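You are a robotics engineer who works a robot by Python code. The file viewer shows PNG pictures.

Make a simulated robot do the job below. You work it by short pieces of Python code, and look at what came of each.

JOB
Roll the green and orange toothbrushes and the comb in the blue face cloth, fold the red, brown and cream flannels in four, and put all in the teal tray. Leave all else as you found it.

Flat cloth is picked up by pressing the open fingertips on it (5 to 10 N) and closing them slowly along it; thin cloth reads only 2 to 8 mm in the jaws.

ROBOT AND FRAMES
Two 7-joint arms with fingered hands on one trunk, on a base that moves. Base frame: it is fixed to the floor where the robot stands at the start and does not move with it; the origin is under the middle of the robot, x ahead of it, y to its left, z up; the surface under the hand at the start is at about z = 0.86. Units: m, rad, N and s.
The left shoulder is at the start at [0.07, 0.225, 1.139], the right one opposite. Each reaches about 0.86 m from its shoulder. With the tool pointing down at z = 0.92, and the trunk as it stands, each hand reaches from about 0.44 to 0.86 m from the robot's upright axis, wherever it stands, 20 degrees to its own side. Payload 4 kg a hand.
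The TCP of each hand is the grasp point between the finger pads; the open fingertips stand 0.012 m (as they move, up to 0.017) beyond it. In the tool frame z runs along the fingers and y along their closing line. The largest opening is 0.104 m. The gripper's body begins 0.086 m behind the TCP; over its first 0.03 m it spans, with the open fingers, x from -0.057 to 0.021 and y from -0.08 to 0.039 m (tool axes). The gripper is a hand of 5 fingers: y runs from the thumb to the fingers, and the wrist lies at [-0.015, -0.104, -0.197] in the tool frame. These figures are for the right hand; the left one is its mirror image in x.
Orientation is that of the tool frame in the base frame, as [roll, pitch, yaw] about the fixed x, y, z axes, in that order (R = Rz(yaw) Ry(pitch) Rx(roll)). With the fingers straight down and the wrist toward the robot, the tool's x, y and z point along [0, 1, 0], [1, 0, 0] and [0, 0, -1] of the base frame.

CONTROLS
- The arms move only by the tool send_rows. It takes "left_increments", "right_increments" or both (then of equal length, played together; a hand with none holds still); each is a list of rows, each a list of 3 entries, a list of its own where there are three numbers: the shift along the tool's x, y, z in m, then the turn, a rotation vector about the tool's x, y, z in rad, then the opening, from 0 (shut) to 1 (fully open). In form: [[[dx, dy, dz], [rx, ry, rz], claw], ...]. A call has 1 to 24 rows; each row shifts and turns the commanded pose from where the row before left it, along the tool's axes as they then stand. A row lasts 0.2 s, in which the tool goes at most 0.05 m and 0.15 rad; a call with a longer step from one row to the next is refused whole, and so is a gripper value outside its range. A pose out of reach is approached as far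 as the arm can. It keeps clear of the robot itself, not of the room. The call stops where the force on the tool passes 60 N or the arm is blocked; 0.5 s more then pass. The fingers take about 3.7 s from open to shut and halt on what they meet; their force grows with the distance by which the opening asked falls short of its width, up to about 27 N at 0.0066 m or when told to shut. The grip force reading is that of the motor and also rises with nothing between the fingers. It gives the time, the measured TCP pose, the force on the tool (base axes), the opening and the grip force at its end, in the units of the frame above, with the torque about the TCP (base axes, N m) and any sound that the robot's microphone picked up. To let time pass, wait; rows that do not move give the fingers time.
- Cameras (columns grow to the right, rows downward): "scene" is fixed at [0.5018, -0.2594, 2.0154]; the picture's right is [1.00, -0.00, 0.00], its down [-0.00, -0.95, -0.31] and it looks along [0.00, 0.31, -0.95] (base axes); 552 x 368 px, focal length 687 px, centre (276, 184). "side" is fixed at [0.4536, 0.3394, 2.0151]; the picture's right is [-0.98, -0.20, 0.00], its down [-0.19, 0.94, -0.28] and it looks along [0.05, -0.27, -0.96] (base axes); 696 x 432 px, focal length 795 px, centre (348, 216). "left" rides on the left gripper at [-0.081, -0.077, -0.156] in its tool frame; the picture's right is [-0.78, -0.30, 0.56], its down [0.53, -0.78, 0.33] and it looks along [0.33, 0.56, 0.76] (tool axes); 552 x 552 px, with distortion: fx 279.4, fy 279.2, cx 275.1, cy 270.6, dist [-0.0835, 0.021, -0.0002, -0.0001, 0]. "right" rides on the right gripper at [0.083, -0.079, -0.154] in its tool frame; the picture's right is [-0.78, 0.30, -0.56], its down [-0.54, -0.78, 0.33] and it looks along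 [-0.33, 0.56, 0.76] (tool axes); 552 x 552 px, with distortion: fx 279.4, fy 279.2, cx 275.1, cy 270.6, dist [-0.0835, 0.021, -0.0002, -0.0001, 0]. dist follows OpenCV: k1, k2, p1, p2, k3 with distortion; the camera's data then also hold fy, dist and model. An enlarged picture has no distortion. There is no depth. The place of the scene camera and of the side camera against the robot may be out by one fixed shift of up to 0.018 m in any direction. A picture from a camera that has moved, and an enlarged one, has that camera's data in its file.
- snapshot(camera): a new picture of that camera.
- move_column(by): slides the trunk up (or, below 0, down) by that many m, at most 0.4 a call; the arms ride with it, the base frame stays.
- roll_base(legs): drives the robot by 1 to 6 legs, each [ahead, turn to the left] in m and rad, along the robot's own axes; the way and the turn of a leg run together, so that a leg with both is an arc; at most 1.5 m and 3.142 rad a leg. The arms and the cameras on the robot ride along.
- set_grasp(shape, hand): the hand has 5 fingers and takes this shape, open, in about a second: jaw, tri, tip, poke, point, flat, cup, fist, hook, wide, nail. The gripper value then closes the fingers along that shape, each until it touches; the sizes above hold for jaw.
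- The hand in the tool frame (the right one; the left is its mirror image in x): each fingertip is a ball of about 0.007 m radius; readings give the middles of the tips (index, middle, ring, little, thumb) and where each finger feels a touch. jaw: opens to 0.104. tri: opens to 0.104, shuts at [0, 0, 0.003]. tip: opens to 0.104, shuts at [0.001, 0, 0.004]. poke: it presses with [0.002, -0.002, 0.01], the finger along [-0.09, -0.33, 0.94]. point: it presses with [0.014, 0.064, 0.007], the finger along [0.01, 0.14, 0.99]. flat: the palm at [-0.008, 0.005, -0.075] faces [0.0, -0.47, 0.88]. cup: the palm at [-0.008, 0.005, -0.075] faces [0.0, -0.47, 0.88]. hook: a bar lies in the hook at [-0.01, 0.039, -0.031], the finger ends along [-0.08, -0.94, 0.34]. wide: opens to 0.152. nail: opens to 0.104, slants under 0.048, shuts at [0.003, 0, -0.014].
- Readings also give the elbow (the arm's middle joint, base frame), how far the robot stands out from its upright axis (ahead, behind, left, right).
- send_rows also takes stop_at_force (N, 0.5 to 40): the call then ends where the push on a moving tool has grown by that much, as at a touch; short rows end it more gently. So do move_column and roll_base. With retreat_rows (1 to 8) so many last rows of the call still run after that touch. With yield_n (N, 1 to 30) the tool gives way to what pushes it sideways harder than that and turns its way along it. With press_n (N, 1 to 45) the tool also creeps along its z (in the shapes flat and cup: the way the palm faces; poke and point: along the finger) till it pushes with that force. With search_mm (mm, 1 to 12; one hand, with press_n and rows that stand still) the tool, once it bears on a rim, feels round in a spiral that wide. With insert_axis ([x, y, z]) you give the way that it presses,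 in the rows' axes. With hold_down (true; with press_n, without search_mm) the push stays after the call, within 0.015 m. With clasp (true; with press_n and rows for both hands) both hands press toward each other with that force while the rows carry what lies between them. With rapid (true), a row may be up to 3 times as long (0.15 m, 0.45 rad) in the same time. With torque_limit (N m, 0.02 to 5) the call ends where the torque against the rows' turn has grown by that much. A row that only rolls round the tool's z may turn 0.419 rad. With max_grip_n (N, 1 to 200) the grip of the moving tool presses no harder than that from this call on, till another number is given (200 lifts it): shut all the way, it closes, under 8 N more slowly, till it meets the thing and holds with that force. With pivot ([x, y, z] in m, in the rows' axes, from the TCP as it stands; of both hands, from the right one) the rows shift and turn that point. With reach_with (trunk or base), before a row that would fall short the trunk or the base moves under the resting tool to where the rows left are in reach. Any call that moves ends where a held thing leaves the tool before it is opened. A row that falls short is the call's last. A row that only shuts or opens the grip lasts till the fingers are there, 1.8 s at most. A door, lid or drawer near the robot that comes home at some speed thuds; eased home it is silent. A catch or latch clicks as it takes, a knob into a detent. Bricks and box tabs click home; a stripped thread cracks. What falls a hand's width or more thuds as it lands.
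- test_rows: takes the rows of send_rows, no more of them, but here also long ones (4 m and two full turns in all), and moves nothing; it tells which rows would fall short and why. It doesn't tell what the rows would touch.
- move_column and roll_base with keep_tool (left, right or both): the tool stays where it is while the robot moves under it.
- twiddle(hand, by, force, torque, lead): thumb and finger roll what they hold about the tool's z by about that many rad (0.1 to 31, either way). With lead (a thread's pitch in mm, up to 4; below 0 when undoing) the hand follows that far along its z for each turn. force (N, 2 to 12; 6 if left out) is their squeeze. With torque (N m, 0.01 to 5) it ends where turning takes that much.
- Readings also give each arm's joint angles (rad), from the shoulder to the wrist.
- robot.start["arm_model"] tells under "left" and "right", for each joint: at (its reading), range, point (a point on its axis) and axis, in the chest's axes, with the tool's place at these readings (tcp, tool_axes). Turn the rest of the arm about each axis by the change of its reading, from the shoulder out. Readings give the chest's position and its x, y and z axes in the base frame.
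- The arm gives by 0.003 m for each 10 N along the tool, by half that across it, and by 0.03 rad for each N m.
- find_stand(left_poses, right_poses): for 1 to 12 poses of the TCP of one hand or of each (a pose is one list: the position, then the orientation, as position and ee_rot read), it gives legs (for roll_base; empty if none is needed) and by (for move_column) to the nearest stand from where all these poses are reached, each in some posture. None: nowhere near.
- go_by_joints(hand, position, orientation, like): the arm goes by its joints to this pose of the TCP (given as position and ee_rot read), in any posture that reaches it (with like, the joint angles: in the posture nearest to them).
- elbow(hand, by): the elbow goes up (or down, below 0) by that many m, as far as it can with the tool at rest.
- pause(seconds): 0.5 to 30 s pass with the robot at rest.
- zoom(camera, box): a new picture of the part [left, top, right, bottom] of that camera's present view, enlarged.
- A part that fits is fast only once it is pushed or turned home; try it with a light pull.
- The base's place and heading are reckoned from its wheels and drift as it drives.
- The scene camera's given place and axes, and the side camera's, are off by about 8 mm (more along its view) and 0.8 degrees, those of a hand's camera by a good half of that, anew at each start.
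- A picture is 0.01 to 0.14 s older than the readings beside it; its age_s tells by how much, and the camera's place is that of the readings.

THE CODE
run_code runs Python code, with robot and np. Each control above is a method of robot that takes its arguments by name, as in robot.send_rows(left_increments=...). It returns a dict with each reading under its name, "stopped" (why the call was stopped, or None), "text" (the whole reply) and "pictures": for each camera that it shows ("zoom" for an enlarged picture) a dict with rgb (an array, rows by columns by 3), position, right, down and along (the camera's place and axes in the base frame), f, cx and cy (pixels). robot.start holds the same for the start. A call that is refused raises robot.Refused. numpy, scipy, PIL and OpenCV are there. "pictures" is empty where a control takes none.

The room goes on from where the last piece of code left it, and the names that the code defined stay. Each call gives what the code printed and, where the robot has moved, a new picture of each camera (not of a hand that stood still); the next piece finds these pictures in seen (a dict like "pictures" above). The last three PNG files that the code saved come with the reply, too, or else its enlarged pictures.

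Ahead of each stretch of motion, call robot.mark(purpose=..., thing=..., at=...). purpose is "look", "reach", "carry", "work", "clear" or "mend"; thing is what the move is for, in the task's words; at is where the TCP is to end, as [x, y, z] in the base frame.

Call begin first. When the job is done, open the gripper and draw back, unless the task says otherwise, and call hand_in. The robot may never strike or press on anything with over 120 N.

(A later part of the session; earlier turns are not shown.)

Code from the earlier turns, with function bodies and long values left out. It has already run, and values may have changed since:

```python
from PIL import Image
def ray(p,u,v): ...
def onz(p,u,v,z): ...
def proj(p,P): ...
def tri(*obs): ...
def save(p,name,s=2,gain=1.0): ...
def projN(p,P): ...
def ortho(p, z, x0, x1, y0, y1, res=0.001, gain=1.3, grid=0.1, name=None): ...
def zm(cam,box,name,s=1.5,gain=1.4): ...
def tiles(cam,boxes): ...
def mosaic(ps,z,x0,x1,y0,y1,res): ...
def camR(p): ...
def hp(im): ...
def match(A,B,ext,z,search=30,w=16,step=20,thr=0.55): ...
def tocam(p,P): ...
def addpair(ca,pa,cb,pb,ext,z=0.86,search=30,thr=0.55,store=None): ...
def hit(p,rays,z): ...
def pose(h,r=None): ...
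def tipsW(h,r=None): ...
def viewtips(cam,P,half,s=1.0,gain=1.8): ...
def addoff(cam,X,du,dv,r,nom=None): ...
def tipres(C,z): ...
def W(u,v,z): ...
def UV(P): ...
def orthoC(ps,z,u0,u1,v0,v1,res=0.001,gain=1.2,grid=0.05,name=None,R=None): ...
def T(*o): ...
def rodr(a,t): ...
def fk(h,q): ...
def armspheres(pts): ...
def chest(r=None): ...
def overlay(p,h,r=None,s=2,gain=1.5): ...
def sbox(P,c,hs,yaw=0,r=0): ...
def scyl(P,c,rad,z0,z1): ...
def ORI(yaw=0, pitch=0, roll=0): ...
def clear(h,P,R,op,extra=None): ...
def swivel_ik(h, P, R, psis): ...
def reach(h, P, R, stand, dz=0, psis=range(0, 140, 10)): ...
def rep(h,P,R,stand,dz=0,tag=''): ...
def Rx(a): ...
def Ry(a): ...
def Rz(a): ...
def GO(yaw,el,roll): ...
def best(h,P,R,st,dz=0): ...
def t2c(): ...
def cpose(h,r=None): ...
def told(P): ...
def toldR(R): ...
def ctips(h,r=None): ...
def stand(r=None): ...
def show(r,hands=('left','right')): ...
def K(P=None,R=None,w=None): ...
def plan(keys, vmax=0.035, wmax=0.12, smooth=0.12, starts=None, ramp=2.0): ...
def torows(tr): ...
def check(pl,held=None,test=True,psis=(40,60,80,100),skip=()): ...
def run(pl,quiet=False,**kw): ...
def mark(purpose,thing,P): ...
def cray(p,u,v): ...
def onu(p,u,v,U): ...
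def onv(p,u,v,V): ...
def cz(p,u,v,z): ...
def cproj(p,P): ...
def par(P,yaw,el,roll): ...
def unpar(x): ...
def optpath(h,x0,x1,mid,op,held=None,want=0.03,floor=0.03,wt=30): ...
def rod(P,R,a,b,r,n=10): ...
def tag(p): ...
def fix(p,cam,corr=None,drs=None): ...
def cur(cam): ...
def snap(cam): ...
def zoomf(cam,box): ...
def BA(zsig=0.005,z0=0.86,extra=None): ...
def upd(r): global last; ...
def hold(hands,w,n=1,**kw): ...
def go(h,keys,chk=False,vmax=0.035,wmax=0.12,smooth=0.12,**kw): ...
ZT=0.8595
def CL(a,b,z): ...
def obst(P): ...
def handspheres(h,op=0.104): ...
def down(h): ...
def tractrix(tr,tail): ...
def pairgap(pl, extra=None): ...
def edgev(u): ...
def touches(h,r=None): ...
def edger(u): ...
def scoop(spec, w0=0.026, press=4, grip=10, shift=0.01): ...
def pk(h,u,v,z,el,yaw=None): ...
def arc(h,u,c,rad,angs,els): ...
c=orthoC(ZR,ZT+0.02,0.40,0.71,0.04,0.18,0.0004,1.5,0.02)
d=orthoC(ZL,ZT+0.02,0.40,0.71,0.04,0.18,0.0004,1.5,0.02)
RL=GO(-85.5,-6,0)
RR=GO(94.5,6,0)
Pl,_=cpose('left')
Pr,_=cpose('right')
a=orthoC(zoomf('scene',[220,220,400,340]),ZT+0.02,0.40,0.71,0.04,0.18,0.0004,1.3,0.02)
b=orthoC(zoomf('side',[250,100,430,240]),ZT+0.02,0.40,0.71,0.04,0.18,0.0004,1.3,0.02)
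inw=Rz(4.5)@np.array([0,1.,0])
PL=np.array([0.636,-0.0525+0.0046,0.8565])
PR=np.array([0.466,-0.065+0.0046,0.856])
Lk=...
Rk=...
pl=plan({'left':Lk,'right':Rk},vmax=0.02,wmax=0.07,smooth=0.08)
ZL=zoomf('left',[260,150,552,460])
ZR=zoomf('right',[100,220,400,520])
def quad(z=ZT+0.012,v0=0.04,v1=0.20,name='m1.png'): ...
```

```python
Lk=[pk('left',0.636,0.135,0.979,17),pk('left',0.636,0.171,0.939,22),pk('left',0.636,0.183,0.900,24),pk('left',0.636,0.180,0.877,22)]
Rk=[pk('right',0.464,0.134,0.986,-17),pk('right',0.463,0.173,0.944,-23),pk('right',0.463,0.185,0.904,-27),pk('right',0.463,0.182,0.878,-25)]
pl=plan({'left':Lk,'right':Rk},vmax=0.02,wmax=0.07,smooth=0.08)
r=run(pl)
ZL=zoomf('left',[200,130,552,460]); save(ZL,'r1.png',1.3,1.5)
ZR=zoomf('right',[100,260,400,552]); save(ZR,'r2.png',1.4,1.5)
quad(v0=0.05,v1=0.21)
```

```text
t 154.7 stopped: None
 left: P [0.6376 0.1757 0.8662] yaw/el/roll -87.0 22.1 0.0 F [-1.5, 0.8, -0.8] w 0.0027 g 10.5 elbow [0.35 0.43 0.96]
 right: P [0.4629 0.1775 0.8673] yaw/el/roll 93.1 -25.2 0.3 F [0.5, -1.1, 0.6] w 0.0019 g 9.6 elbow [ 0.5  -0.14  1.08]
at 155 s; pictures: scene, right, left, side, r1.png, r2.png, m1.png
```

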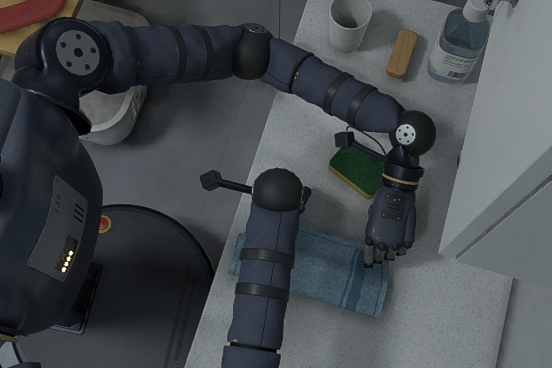

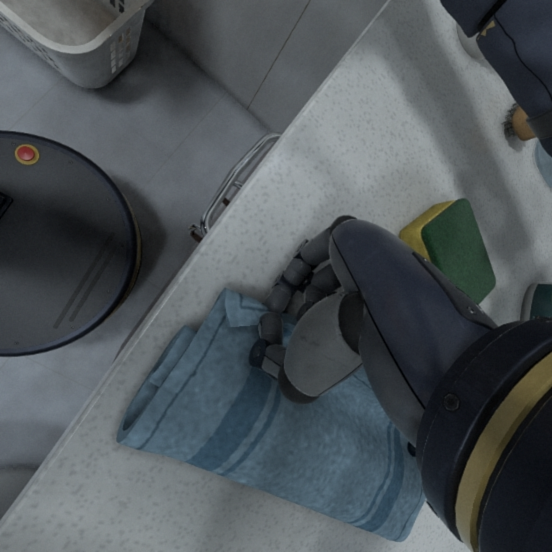

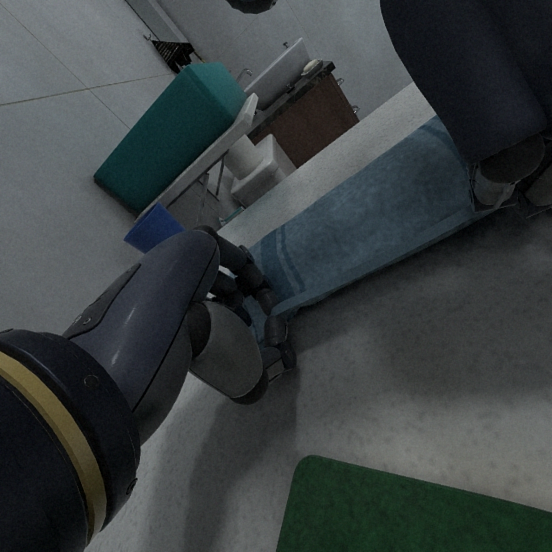

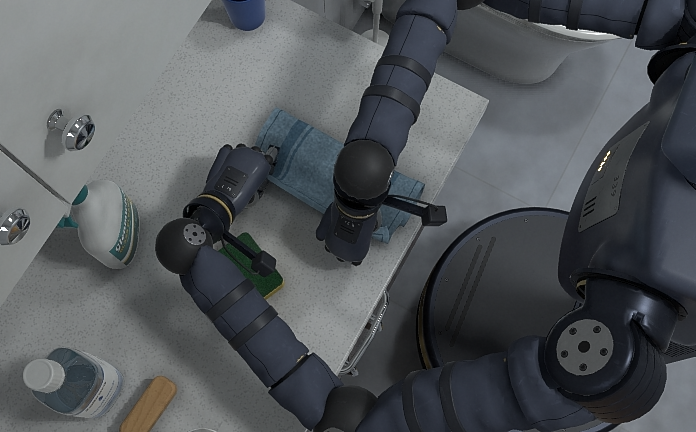

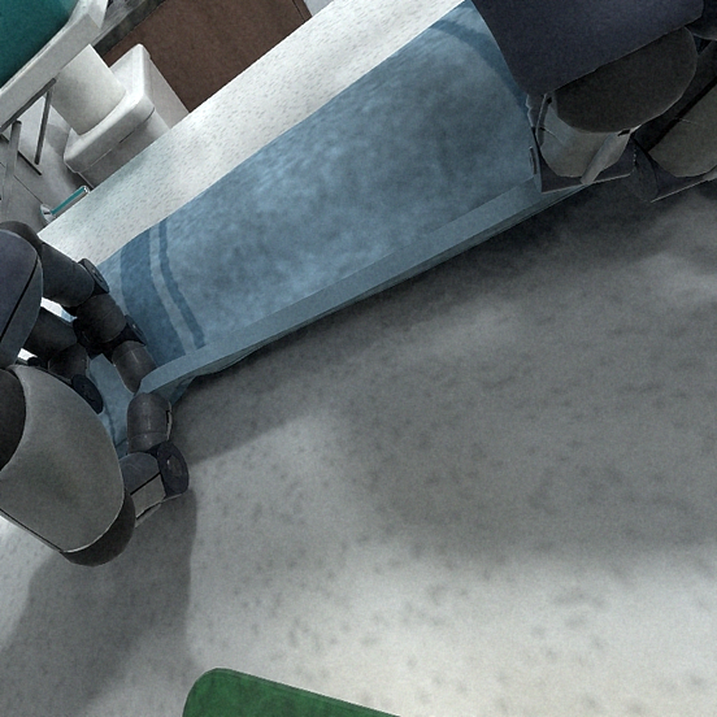

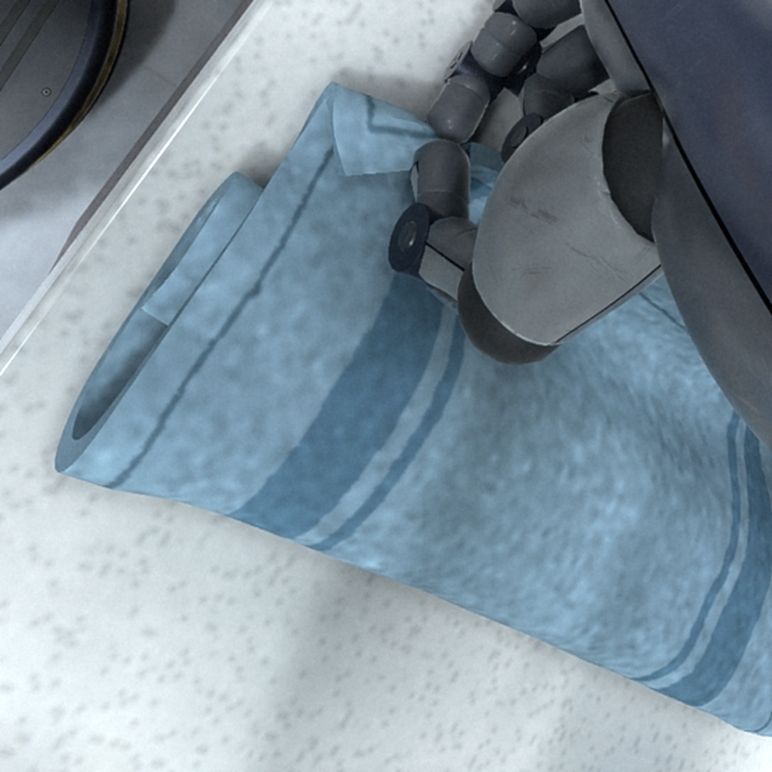

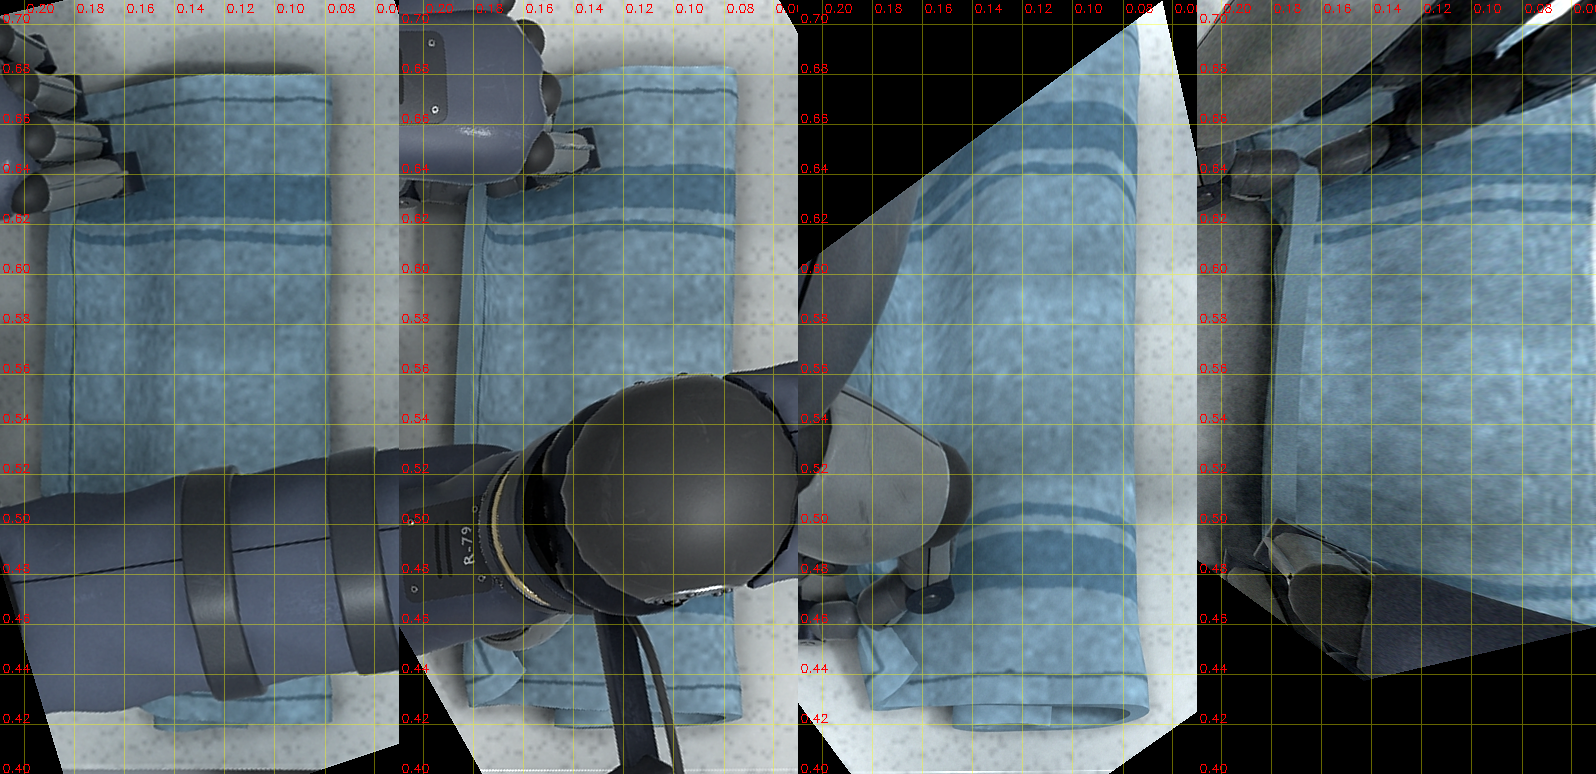

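```python
Lk=[pk('left',0.636,0.182,0.901,22),pk('left',0.636,0.170,0.939,21),pk('left',0.636,0.135,0.978,19),pk('left',0.636,0.132,0.990,19),pk('left',0.636,0.149,0.988,19),pk('left',0.636,0.187,0.943,19),pk('left',0.636,0.200,0.901,18),pk('left',0.636,0.197,0.877,16)]
Rk=[pk('right',0.463,0.184,0.905,-25),pk('right',0.463,0.172,0.944,-22),pk('right',0.463,0.134,0.985,-19),pk('right',0.463,0.133,1.001,-19),pk('right',0.463,0.155,0.999,-20),pk('right',0.463,0.196,0.950,-23),pk('right',0.463,0.209,0.905,-26),pk('right',0.463,0.205,0.878,-25)]
pl=plan({'left':Lk,'right':Rk},vmax=0.024,wmax=0.07,smooth=0.06); check(pl,test=False); pairgap(pl)
mark('work','blue face cloth',Lk[-1][0])
r=run(pl)
ZL=zoomf('left',[200,130,552,460]); save(ZL,'r1.png',1.3,1.5)
ZR=zoomf('right',[100,260,400,552]); save(ZR,'r2.png',1.4,1.5)
quad(v0=0.06,v1=0.22)
```

```text
left 15 rows; hand {'sponge': (0.019, 15)} low 0.0038 arm {} joint margin 0.68
right 15 rows; hand {} low 0.0078 arm {} joint margin 0.30
hand gap 0.052 at row 13
t 158.6 stopped: None
 left: P [0.6357 0.194  0.8658] yaw/el/roll -87.2 16.0 -0.0 F [-1.8, 0.1, 1.2] w 0.0019 g 10.0 elbow [0.35 0.44 0.97]
 right: P [0.4632 0.2005 0.8682] yaw/el/roll 93.0 -25.1 0.0 F [1.5, -1.1, 0.3] w 0.0015 g 9.7 elbow [ 0.5  -0.12  1.09]
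at 159 s; pictures: scene, right, left, side, r1.png, r2.png, m1.png
```

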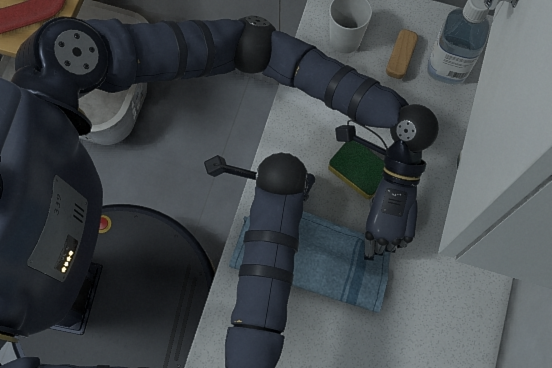

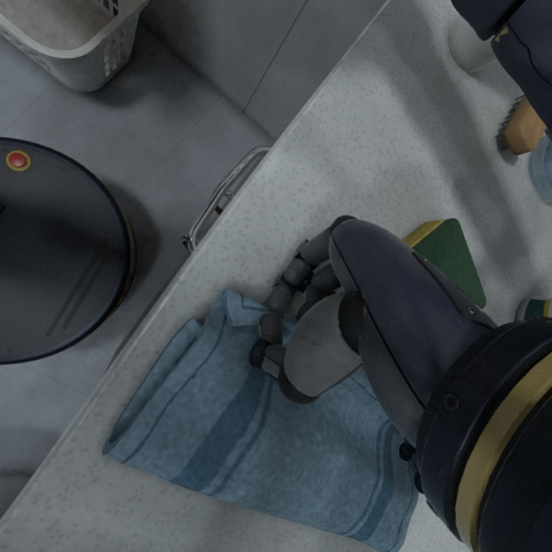

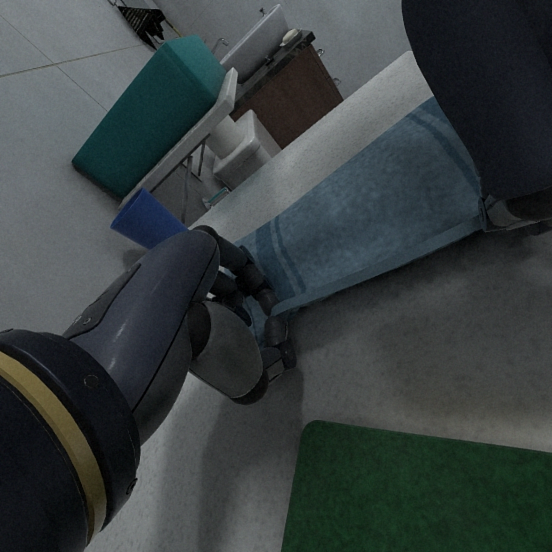

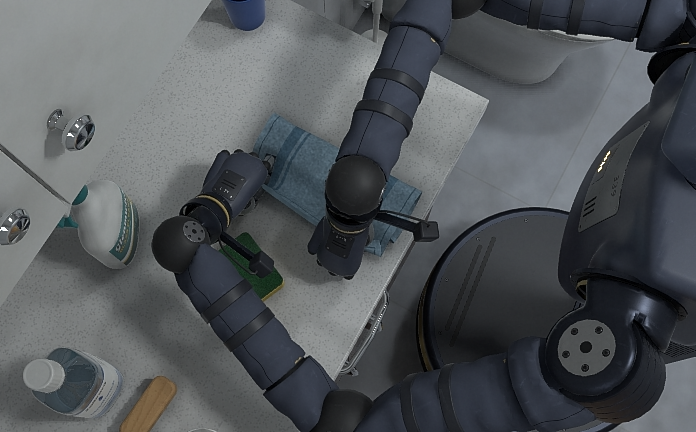

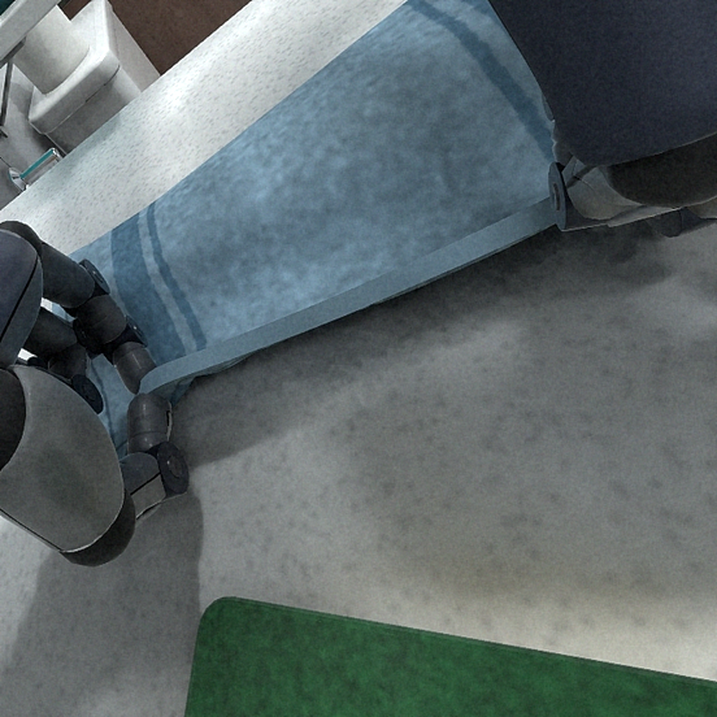

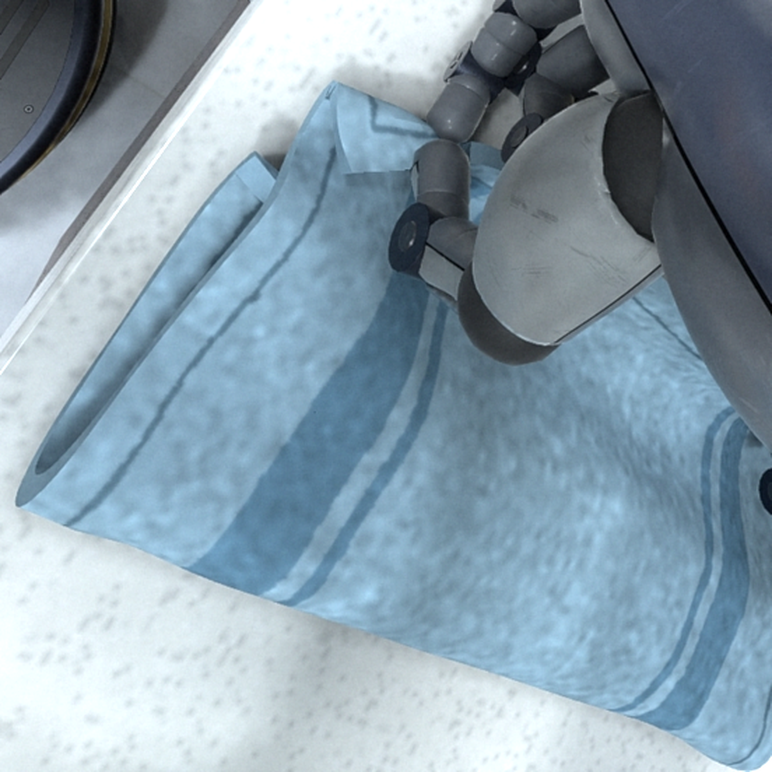

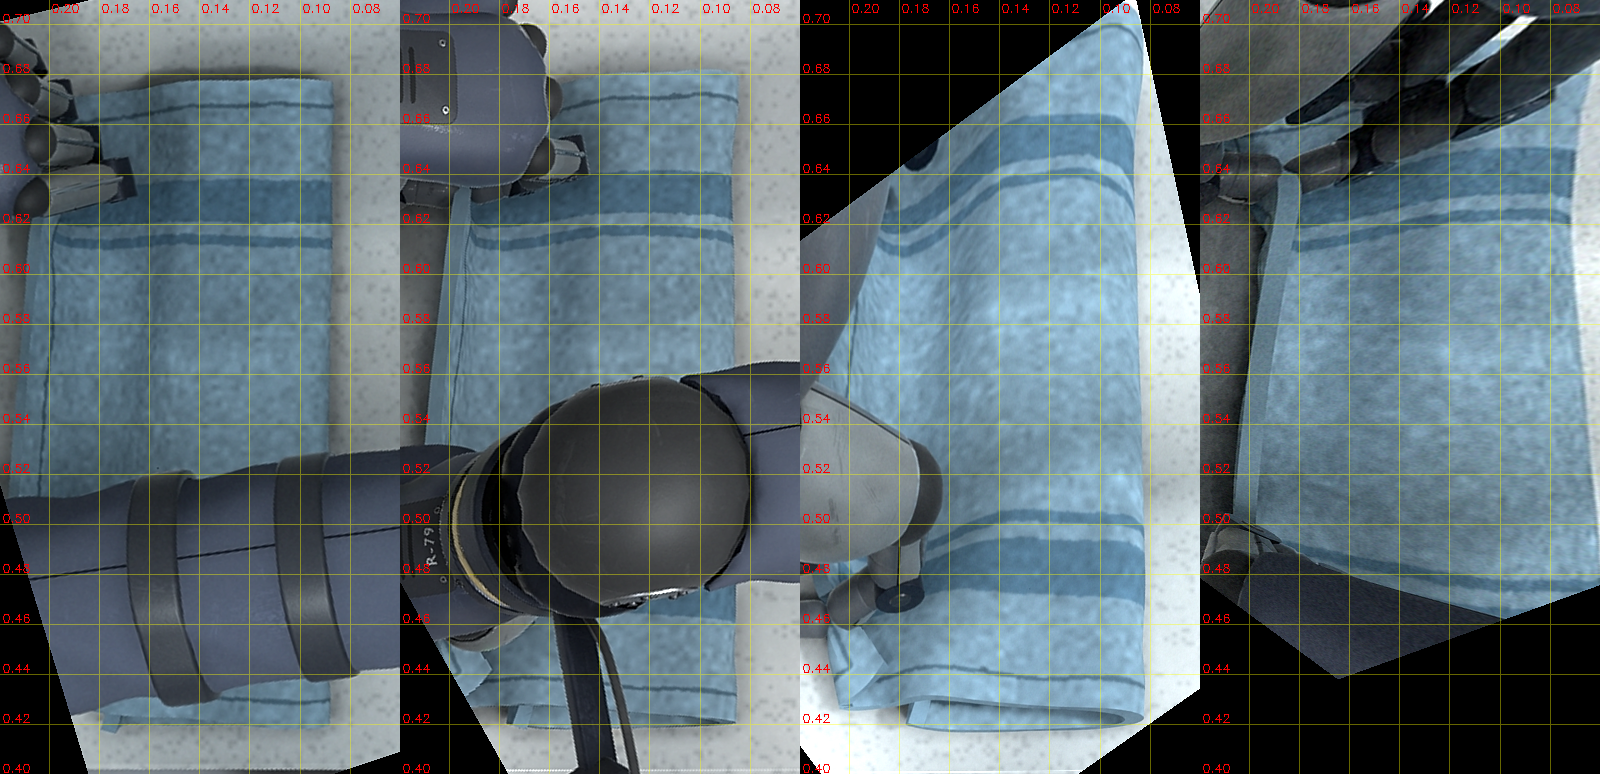

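```python
import inspect
for h in ['left','right']:
    P,R=cpose(h); print(h,P.round(4))
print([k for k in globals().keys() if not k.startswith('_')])
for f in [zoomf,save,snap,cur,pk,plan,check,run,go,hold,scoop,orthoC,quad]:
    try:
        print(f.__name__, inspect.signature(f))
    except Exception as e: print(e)
```

```text
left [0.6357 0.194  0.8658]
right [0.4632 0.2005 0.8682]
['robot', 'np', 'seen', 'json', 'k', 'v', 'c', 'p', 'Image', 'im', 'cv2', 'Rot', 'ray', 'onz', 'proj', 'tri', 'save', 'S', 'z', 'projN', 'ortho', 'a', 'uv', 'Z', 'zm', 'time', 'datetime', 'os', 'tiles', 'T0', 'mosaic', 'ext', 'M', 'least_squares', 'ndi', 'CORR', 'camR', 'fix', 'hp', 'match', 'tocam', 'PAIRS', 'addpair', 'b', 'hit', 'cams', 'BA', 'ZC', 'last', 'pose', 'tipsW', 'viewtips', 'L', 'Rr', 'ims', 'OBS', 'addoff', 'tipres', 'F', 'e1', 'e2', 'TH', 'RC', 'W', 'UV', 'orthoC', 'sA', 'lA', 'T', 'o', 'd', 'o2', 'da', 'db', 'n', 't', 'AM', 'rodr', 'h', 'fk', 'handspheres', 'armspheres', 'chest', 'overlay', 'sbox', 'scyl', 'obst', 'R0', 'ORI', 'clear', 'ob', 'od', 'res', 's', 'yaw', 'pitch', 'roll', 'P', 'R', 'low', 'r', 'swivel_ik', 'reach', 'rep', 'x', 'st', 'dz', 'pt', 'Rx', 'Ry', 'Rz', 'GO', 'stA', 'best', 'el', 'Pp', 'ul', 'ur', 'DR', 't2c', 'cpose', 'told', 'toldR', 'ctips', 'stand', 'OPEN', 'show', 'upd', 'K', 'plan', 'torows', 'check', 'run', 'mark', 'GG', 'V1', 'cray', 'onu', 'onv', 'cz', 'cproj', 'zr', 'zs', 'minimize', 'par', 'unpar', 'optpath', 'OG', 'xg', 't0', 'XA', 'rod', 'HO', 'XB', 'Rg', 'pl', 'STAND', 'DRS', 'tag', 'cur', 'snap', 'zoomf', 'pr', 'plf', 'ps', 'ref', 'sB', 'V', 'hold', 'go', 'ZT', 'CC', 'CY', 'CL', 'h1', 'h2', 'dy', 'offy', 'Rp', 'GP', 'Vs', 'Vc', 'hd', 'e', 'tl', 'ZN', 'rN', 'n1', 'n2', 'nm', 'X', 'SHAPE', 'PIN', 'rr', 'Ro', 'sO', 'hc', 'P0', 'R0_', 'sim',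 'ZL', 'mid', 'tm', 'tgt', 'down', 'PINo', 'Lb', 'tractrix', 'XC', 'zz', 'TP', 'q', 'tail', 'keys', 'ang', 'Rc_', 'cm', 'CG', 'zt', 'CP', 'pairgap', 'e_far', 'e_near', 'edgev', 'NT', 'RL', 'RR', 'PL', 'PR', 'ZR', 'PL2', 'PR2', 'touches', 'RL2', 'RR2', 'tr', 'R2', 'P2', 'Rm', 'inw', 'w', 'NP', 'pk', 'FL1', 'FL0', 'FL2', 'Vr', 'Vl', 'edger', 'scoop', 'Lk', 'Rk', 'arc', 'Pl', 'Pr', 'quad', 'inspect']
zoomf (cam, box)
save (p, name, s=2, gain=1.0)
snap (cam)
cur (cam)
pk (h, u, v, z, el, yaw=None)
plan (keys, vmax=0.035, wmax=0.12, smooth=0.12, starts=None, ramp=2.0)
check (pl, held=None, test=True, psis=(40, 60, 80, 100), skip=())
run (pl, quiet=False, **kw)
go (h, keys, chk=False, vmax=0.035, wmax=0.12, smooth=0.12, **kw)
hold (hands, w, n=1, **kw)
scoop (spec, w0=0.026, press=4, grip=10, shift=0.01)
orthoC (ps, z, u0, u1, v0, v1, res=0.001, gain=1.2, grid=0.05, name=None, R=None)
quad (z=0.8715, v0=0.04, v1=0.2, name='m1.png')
at 159 s; pictures: none, as the robot has not moved
```

```python
import inspect
pl_=fix(snap('left'),'left') if False else None
a=zoomf('scene',[150,60,400,260]); save(a,'a.png',1)
b=zoomf('left',[0,0,552,552]); save(b,'b.png',1)
c=zoomf('right',[0,0,552,552]); save(c,'c.png',1)
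print(a['rgb'].shape,b['rgb'].shape)
```

```text
(368, 552, 3) (552, 552, 3)
at 159 s; pictures: a.png, b.png, c.png
```

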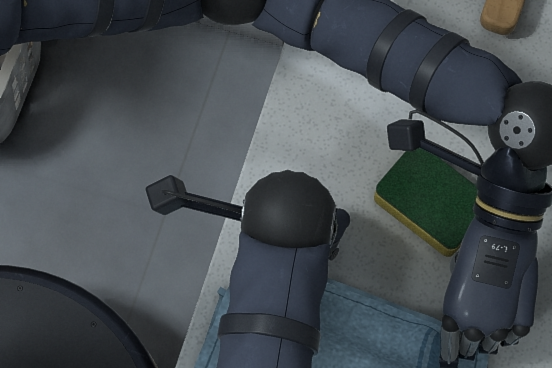

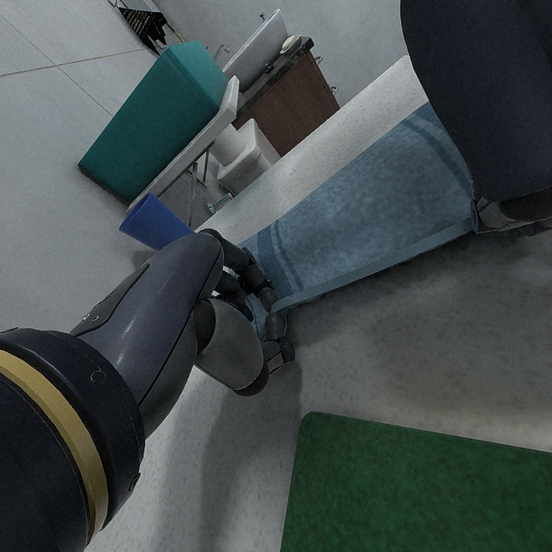

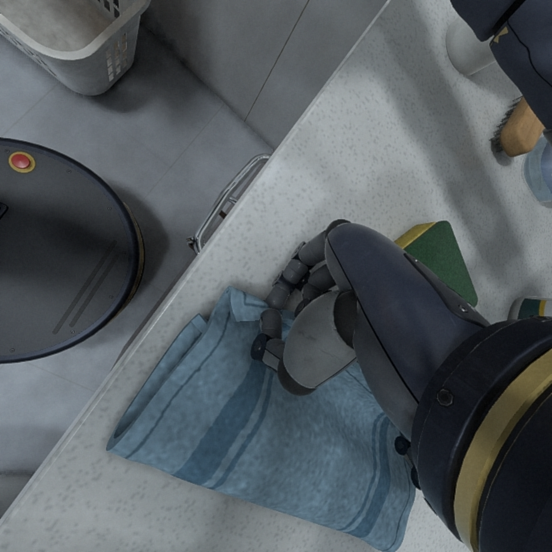

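```python
a=zoomf('right',[80,250,330,500]); save(a,'a.png',1.6,1.4)
b=zoomf('scene',[0,0,552,368]); save(b,'b.png',2,1.2)
c=zoomf('side',[0,0,696,432]); save(c,'c.png',1.6,1.2)
```

```text
at 159 s; pictures: a.png, b.png, c.png
```

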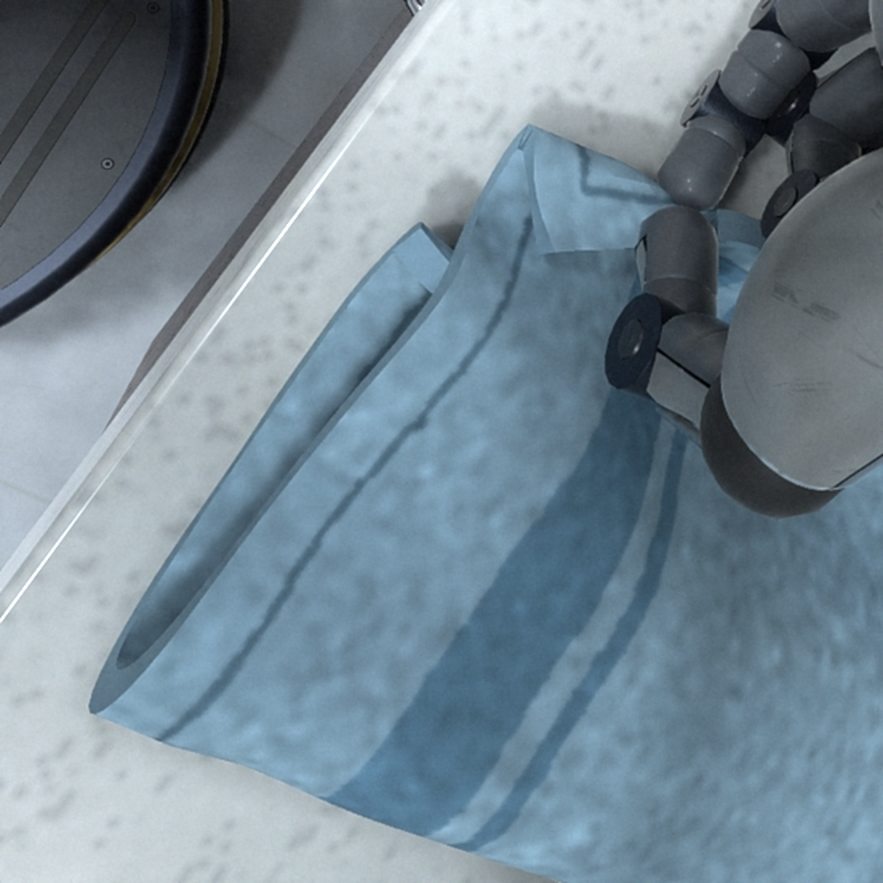

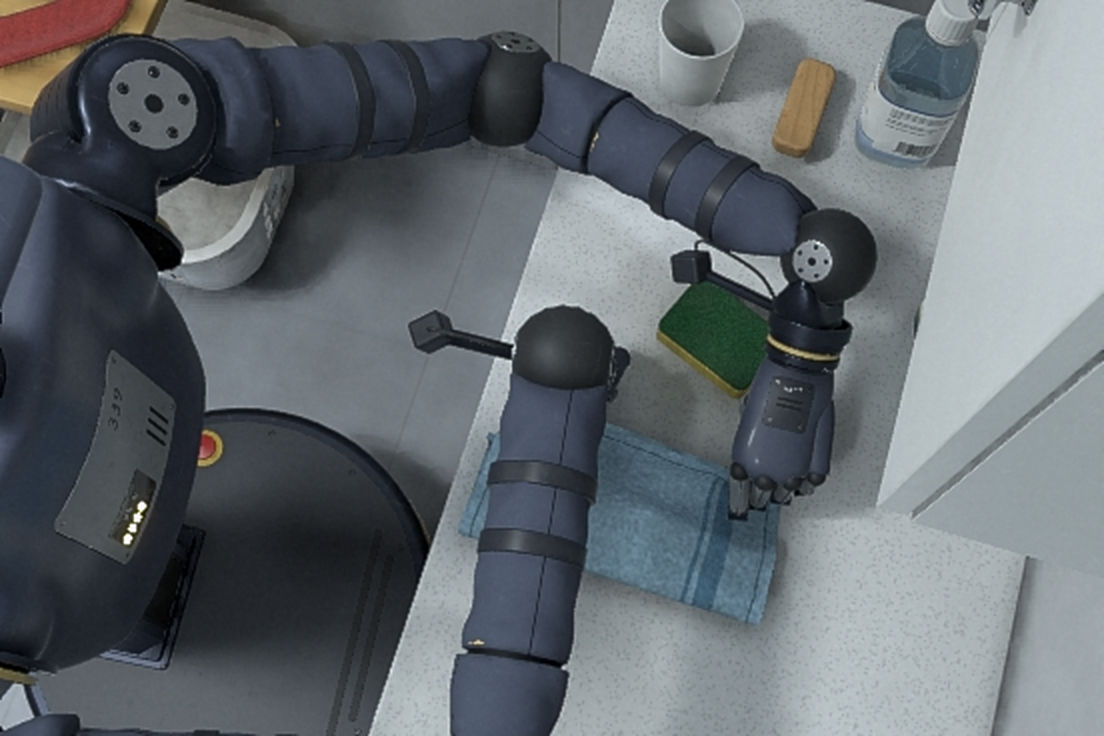

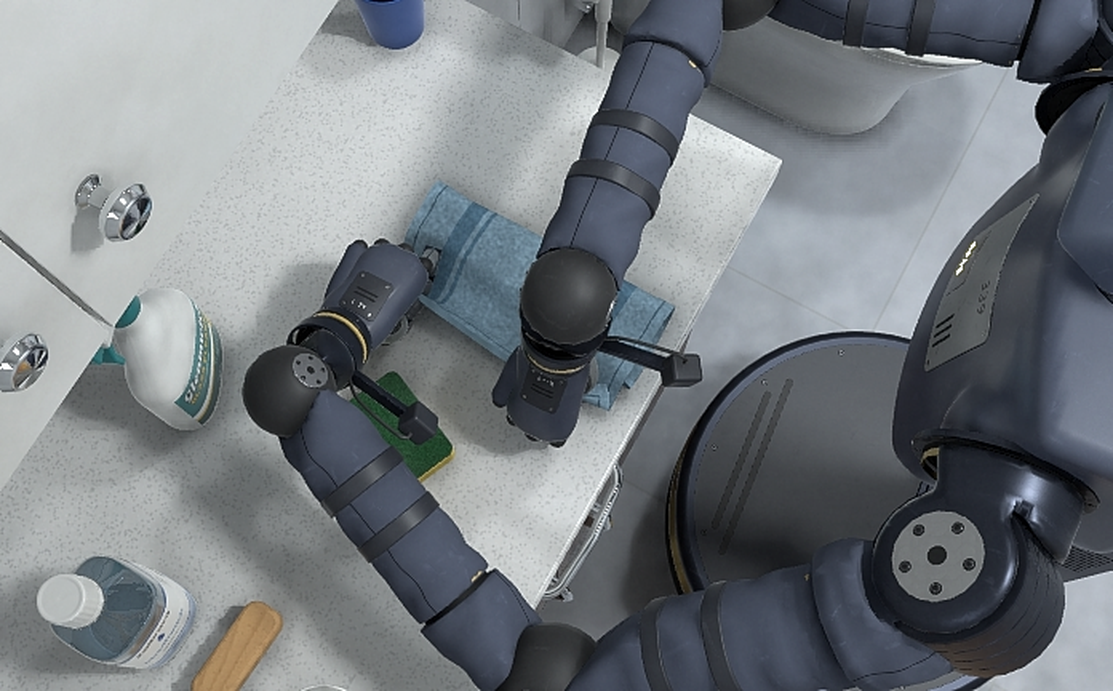

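```python
Lk=[pk('left',0.635,0.16,0.94,16),pk('left',0.635,0.075,0.985,14),pk('left',0.636,0.0,0.94,4),pk('left',0.636,-0.044,0.871,-6)]
Rk=[pk('right',0.465,0.16,0.945,-18),pk('right',0.467,0.072,0.992,-8),pk('right',0.468,-0.008,0.945,4),pk('right',0.469,-0.056,0.872,14)]
pl=plan({'left':Lk,'right':Rk},vmax=0.025)
check(pl); pairgap(pl)
```

```text
left 17 rows; hand {'sponge': (0.019, 0), 'shelf': (0.023, 17)} low 0.0057 arm {} joint margin 0.48
right 17 rows; hand {} low 0.0044 arm {} joint margin 0.26
  test: every row is in reach
left fingertips at the last pose, as now bent (base frame): [[0.588, -0.242, 0.875], [0.602, -0.24, 0.921], [0.618, -0.242, 0.928], [0.629, -0.246, 0.933], [0.593, -0.227, 0.878]]
right fingertips at the last pose, as now bent (base frame): [[0.429, -0.189, 0.877], [0.437, -0.211, 0.917], [0.451, -0.22, 0.923], [0.462, -0.224, 0.927], [0.426, -0.204, 0.874]]
hand gap 0.053 at row 0
at 159 s; pictures: scene, side
```

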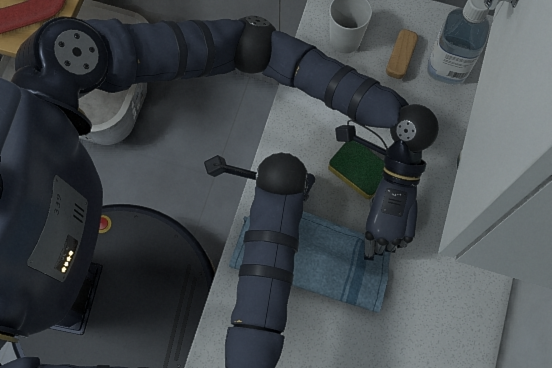

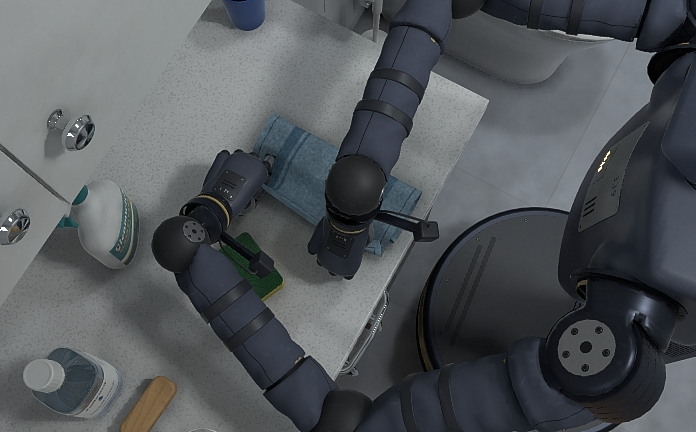

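```python
mark('mend','blue face cloth',[0.469,-0.056,0.872])
r=run(pl)
ZL=zoomf('left',[0,0,552,552]); ZR=zoomf('right',[0,0,552,552])
quad(ZT+0.015,-0.09,0.24)
```

```text
t 162.6 stopped: None
 left: P [ 0.6357 -0.0431  0.8614] yaw/el/roll -87.1 -6.0 0.1 F [0.3, -1.0, 1.0] w 0.0015 g 10.6 elbow [0.45 0.27 1.02]
 right: P [ 0.4696 -0.0541  0.8602] yaw/el/roll 92.8 14.1 -0.1 F [1.0, 0.2, -0.1] w 0.0004 g 9.9 elbow [ 0.34 -0.47  1.04]
at 163 s; pictures: scene, right, left, side
```

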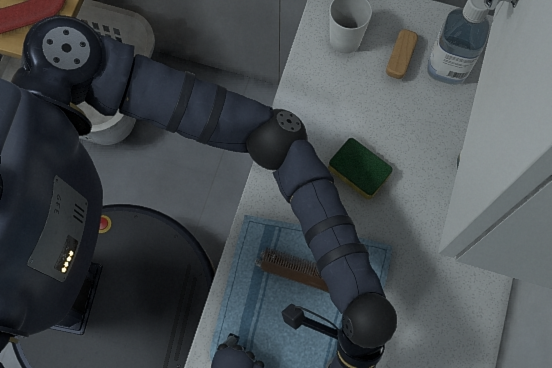

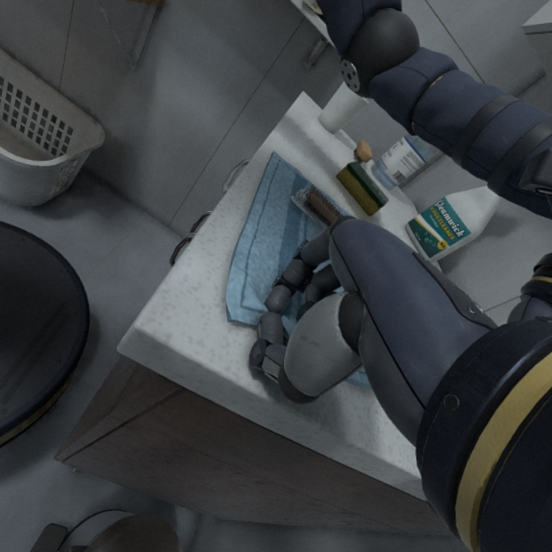

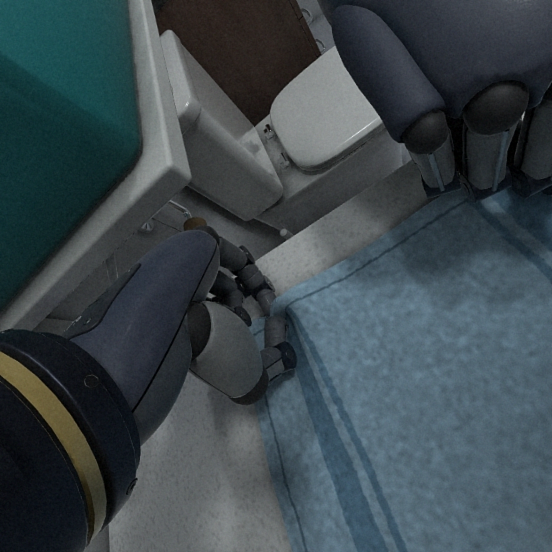

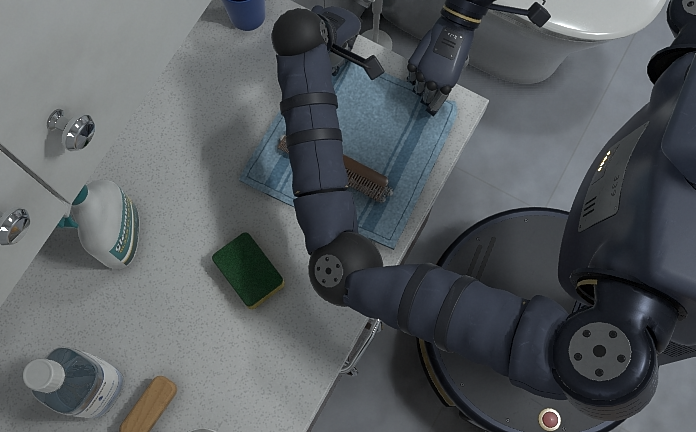

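```python
a=zoomf('right',[270,160,370,260]); save(a,'a.png',1.5,1.6); A_=a
s1=zoomf('scene',[230,205,400,320]); s2=zoomf('side',[235,100,445,250])
i1=orthoC(s1,ZT+0.02,0.40,0.71,0.03,0.22,0.0003,1.5,0.02)
i2=orthoC(s2,ZT+0.02,0.40,0.71,0.03,0.22,0.0003,1.4,0.02)
Image.fromarray(np.hstack([i1,i2])).save('b.png')
```

```text
at 163 s; pictures: a.png, b.png
```

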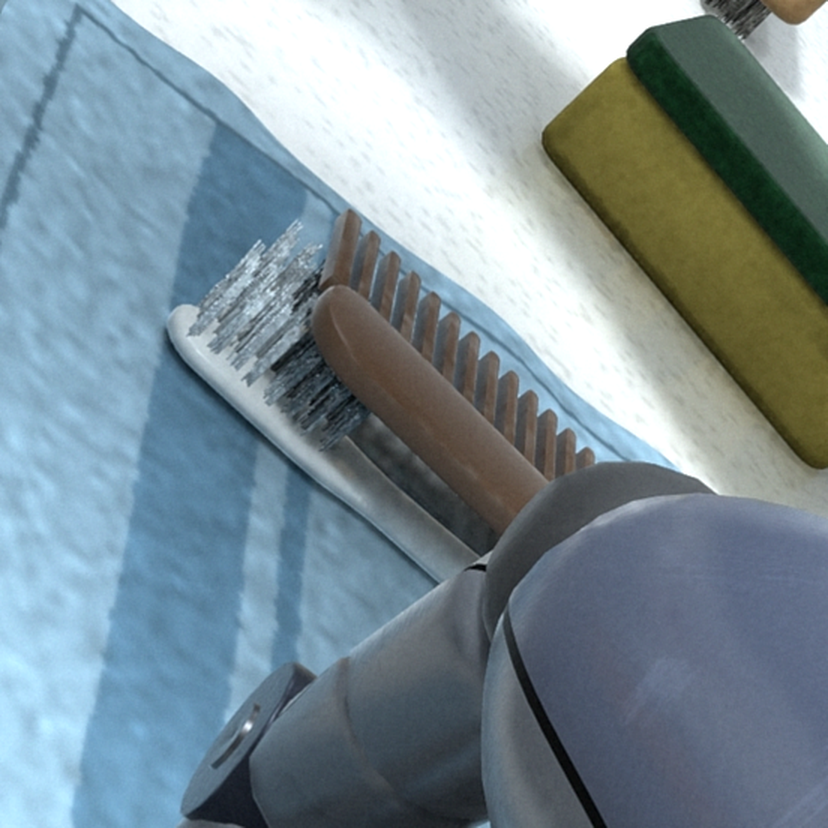

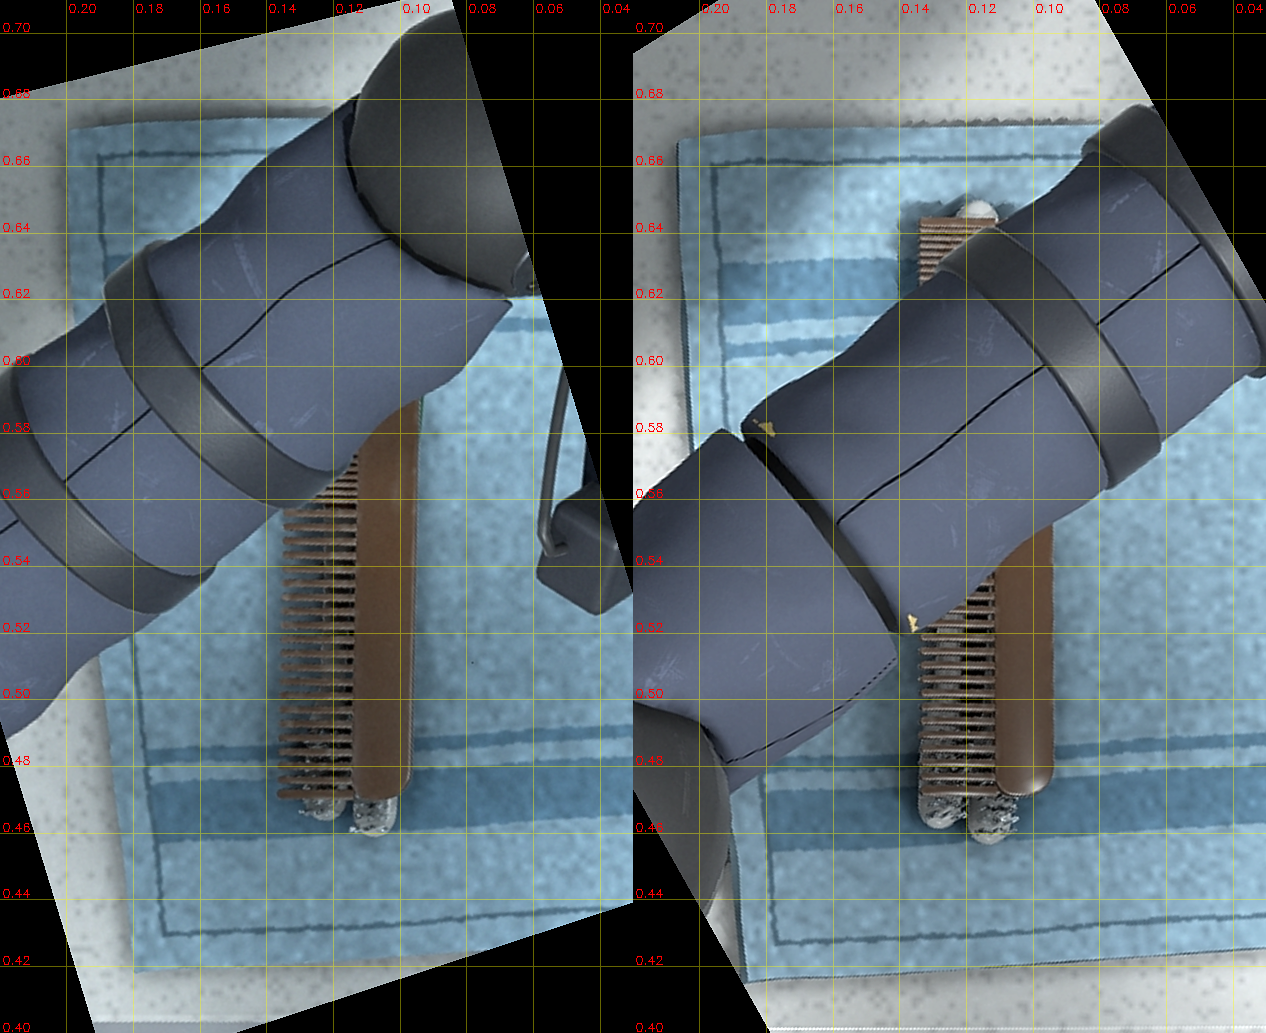

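```python
mark('mend','toothbrushes and comb',[0.478,0.115,0.892])
hold(['left','right'],0.02,1)
def kk(h,u,v,z,el,w=None,yaw=None):
    R=GO((-87 if h=='left' else 93) if yaw is None else yaw,el,0); return K(np.array([u,v,z]),R,w)
Lk=[kk('left',0.636,-0.047,0.89,-5,0.02),kk('left',0.632,0.03,0.905,0,0.047),kk('left',0.628,0.114,0.893,2,0.047,-90)]
Rk=[kk('right',0.4696,-0.058,0.89,12,0.02),kk('right',0.474,0.03,0.908,5,0.047),kk('right',0.479,0.115,0.897,-2,0.047,90)]
pl=plan({'left':Lk,'right':Rk},vmax=0.03)
check(pl,test=False); pairgap(pl)
r=run(pl)
for h in ['left','right']: print(h,ctips(h).round(4))
ZL=zoomf('left',[130,200,380,450]); ZR=zoomf('right',[172,200,422,450])
save(ZL,'a.png',1.4,1.7); save(ZR,'b.png',1.4,1.5)
```

```text
t 163.9 stopped: None
 left: P [ 0.6361 -0.0432  0.8615] yaw/el/roll -87.1 -5.9 0.2 F [-0.3, -1.2, 1.0] w 0.0213 g 0.1 elbow [0.45 0.27 1.02]
 right: P [ 0.4693 -0.054   0.8603] yaw/el/roll 92.8 14.1 -0.0 F [0.9, -0.2, 0.1] w 0.0198 g 0.1 elbow [ 0.34 -0.47  1.04]
left 9 rows; hand {'shelf': (0.018, 2)} low 0.0061 arm {} joint margin 0.48
right 9 rows; hand {} low 0.0016 arm {} joint margin 0.28
hand gap 0.062 at row 9
t 166.3 stopped: None
 left: P [0.6278 0.1141 0.8929] yaw/el/roll -89.9 2.0 0.1 F [-1.1, 1.6, -0.3] w 0.0464 g 0.0 elbow [0.4  0.4  1.01]
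 right: P [0.4782 0.115  0.8975] yaw/el/roll 89.9 -1.8 -0.1 F [-1.1, -1.5, 0.6] w 0.0475 g 0.2 elbow [ 0.49 -0.29  1.05]
left [[0.6271 0.0843 0.9083]
 [0.6371 0.1197 0.9409]
 [0.6529 0.1235 0.9491]
 [0.6645 0.1244 0.955 ]
 [0.6268 0.1458 0.9061]]
right [[0.4773 0.1456 0.91  ]
 [0.487  0.1123 0.9444]
 [0.5035 0.1098 0.9534]
 [0.5137 0.1088 0.9594]
 [0.4769 0.0846 0.9139]]
at 166 s; pictures: scene, right, left, side, a.png, b.png
```

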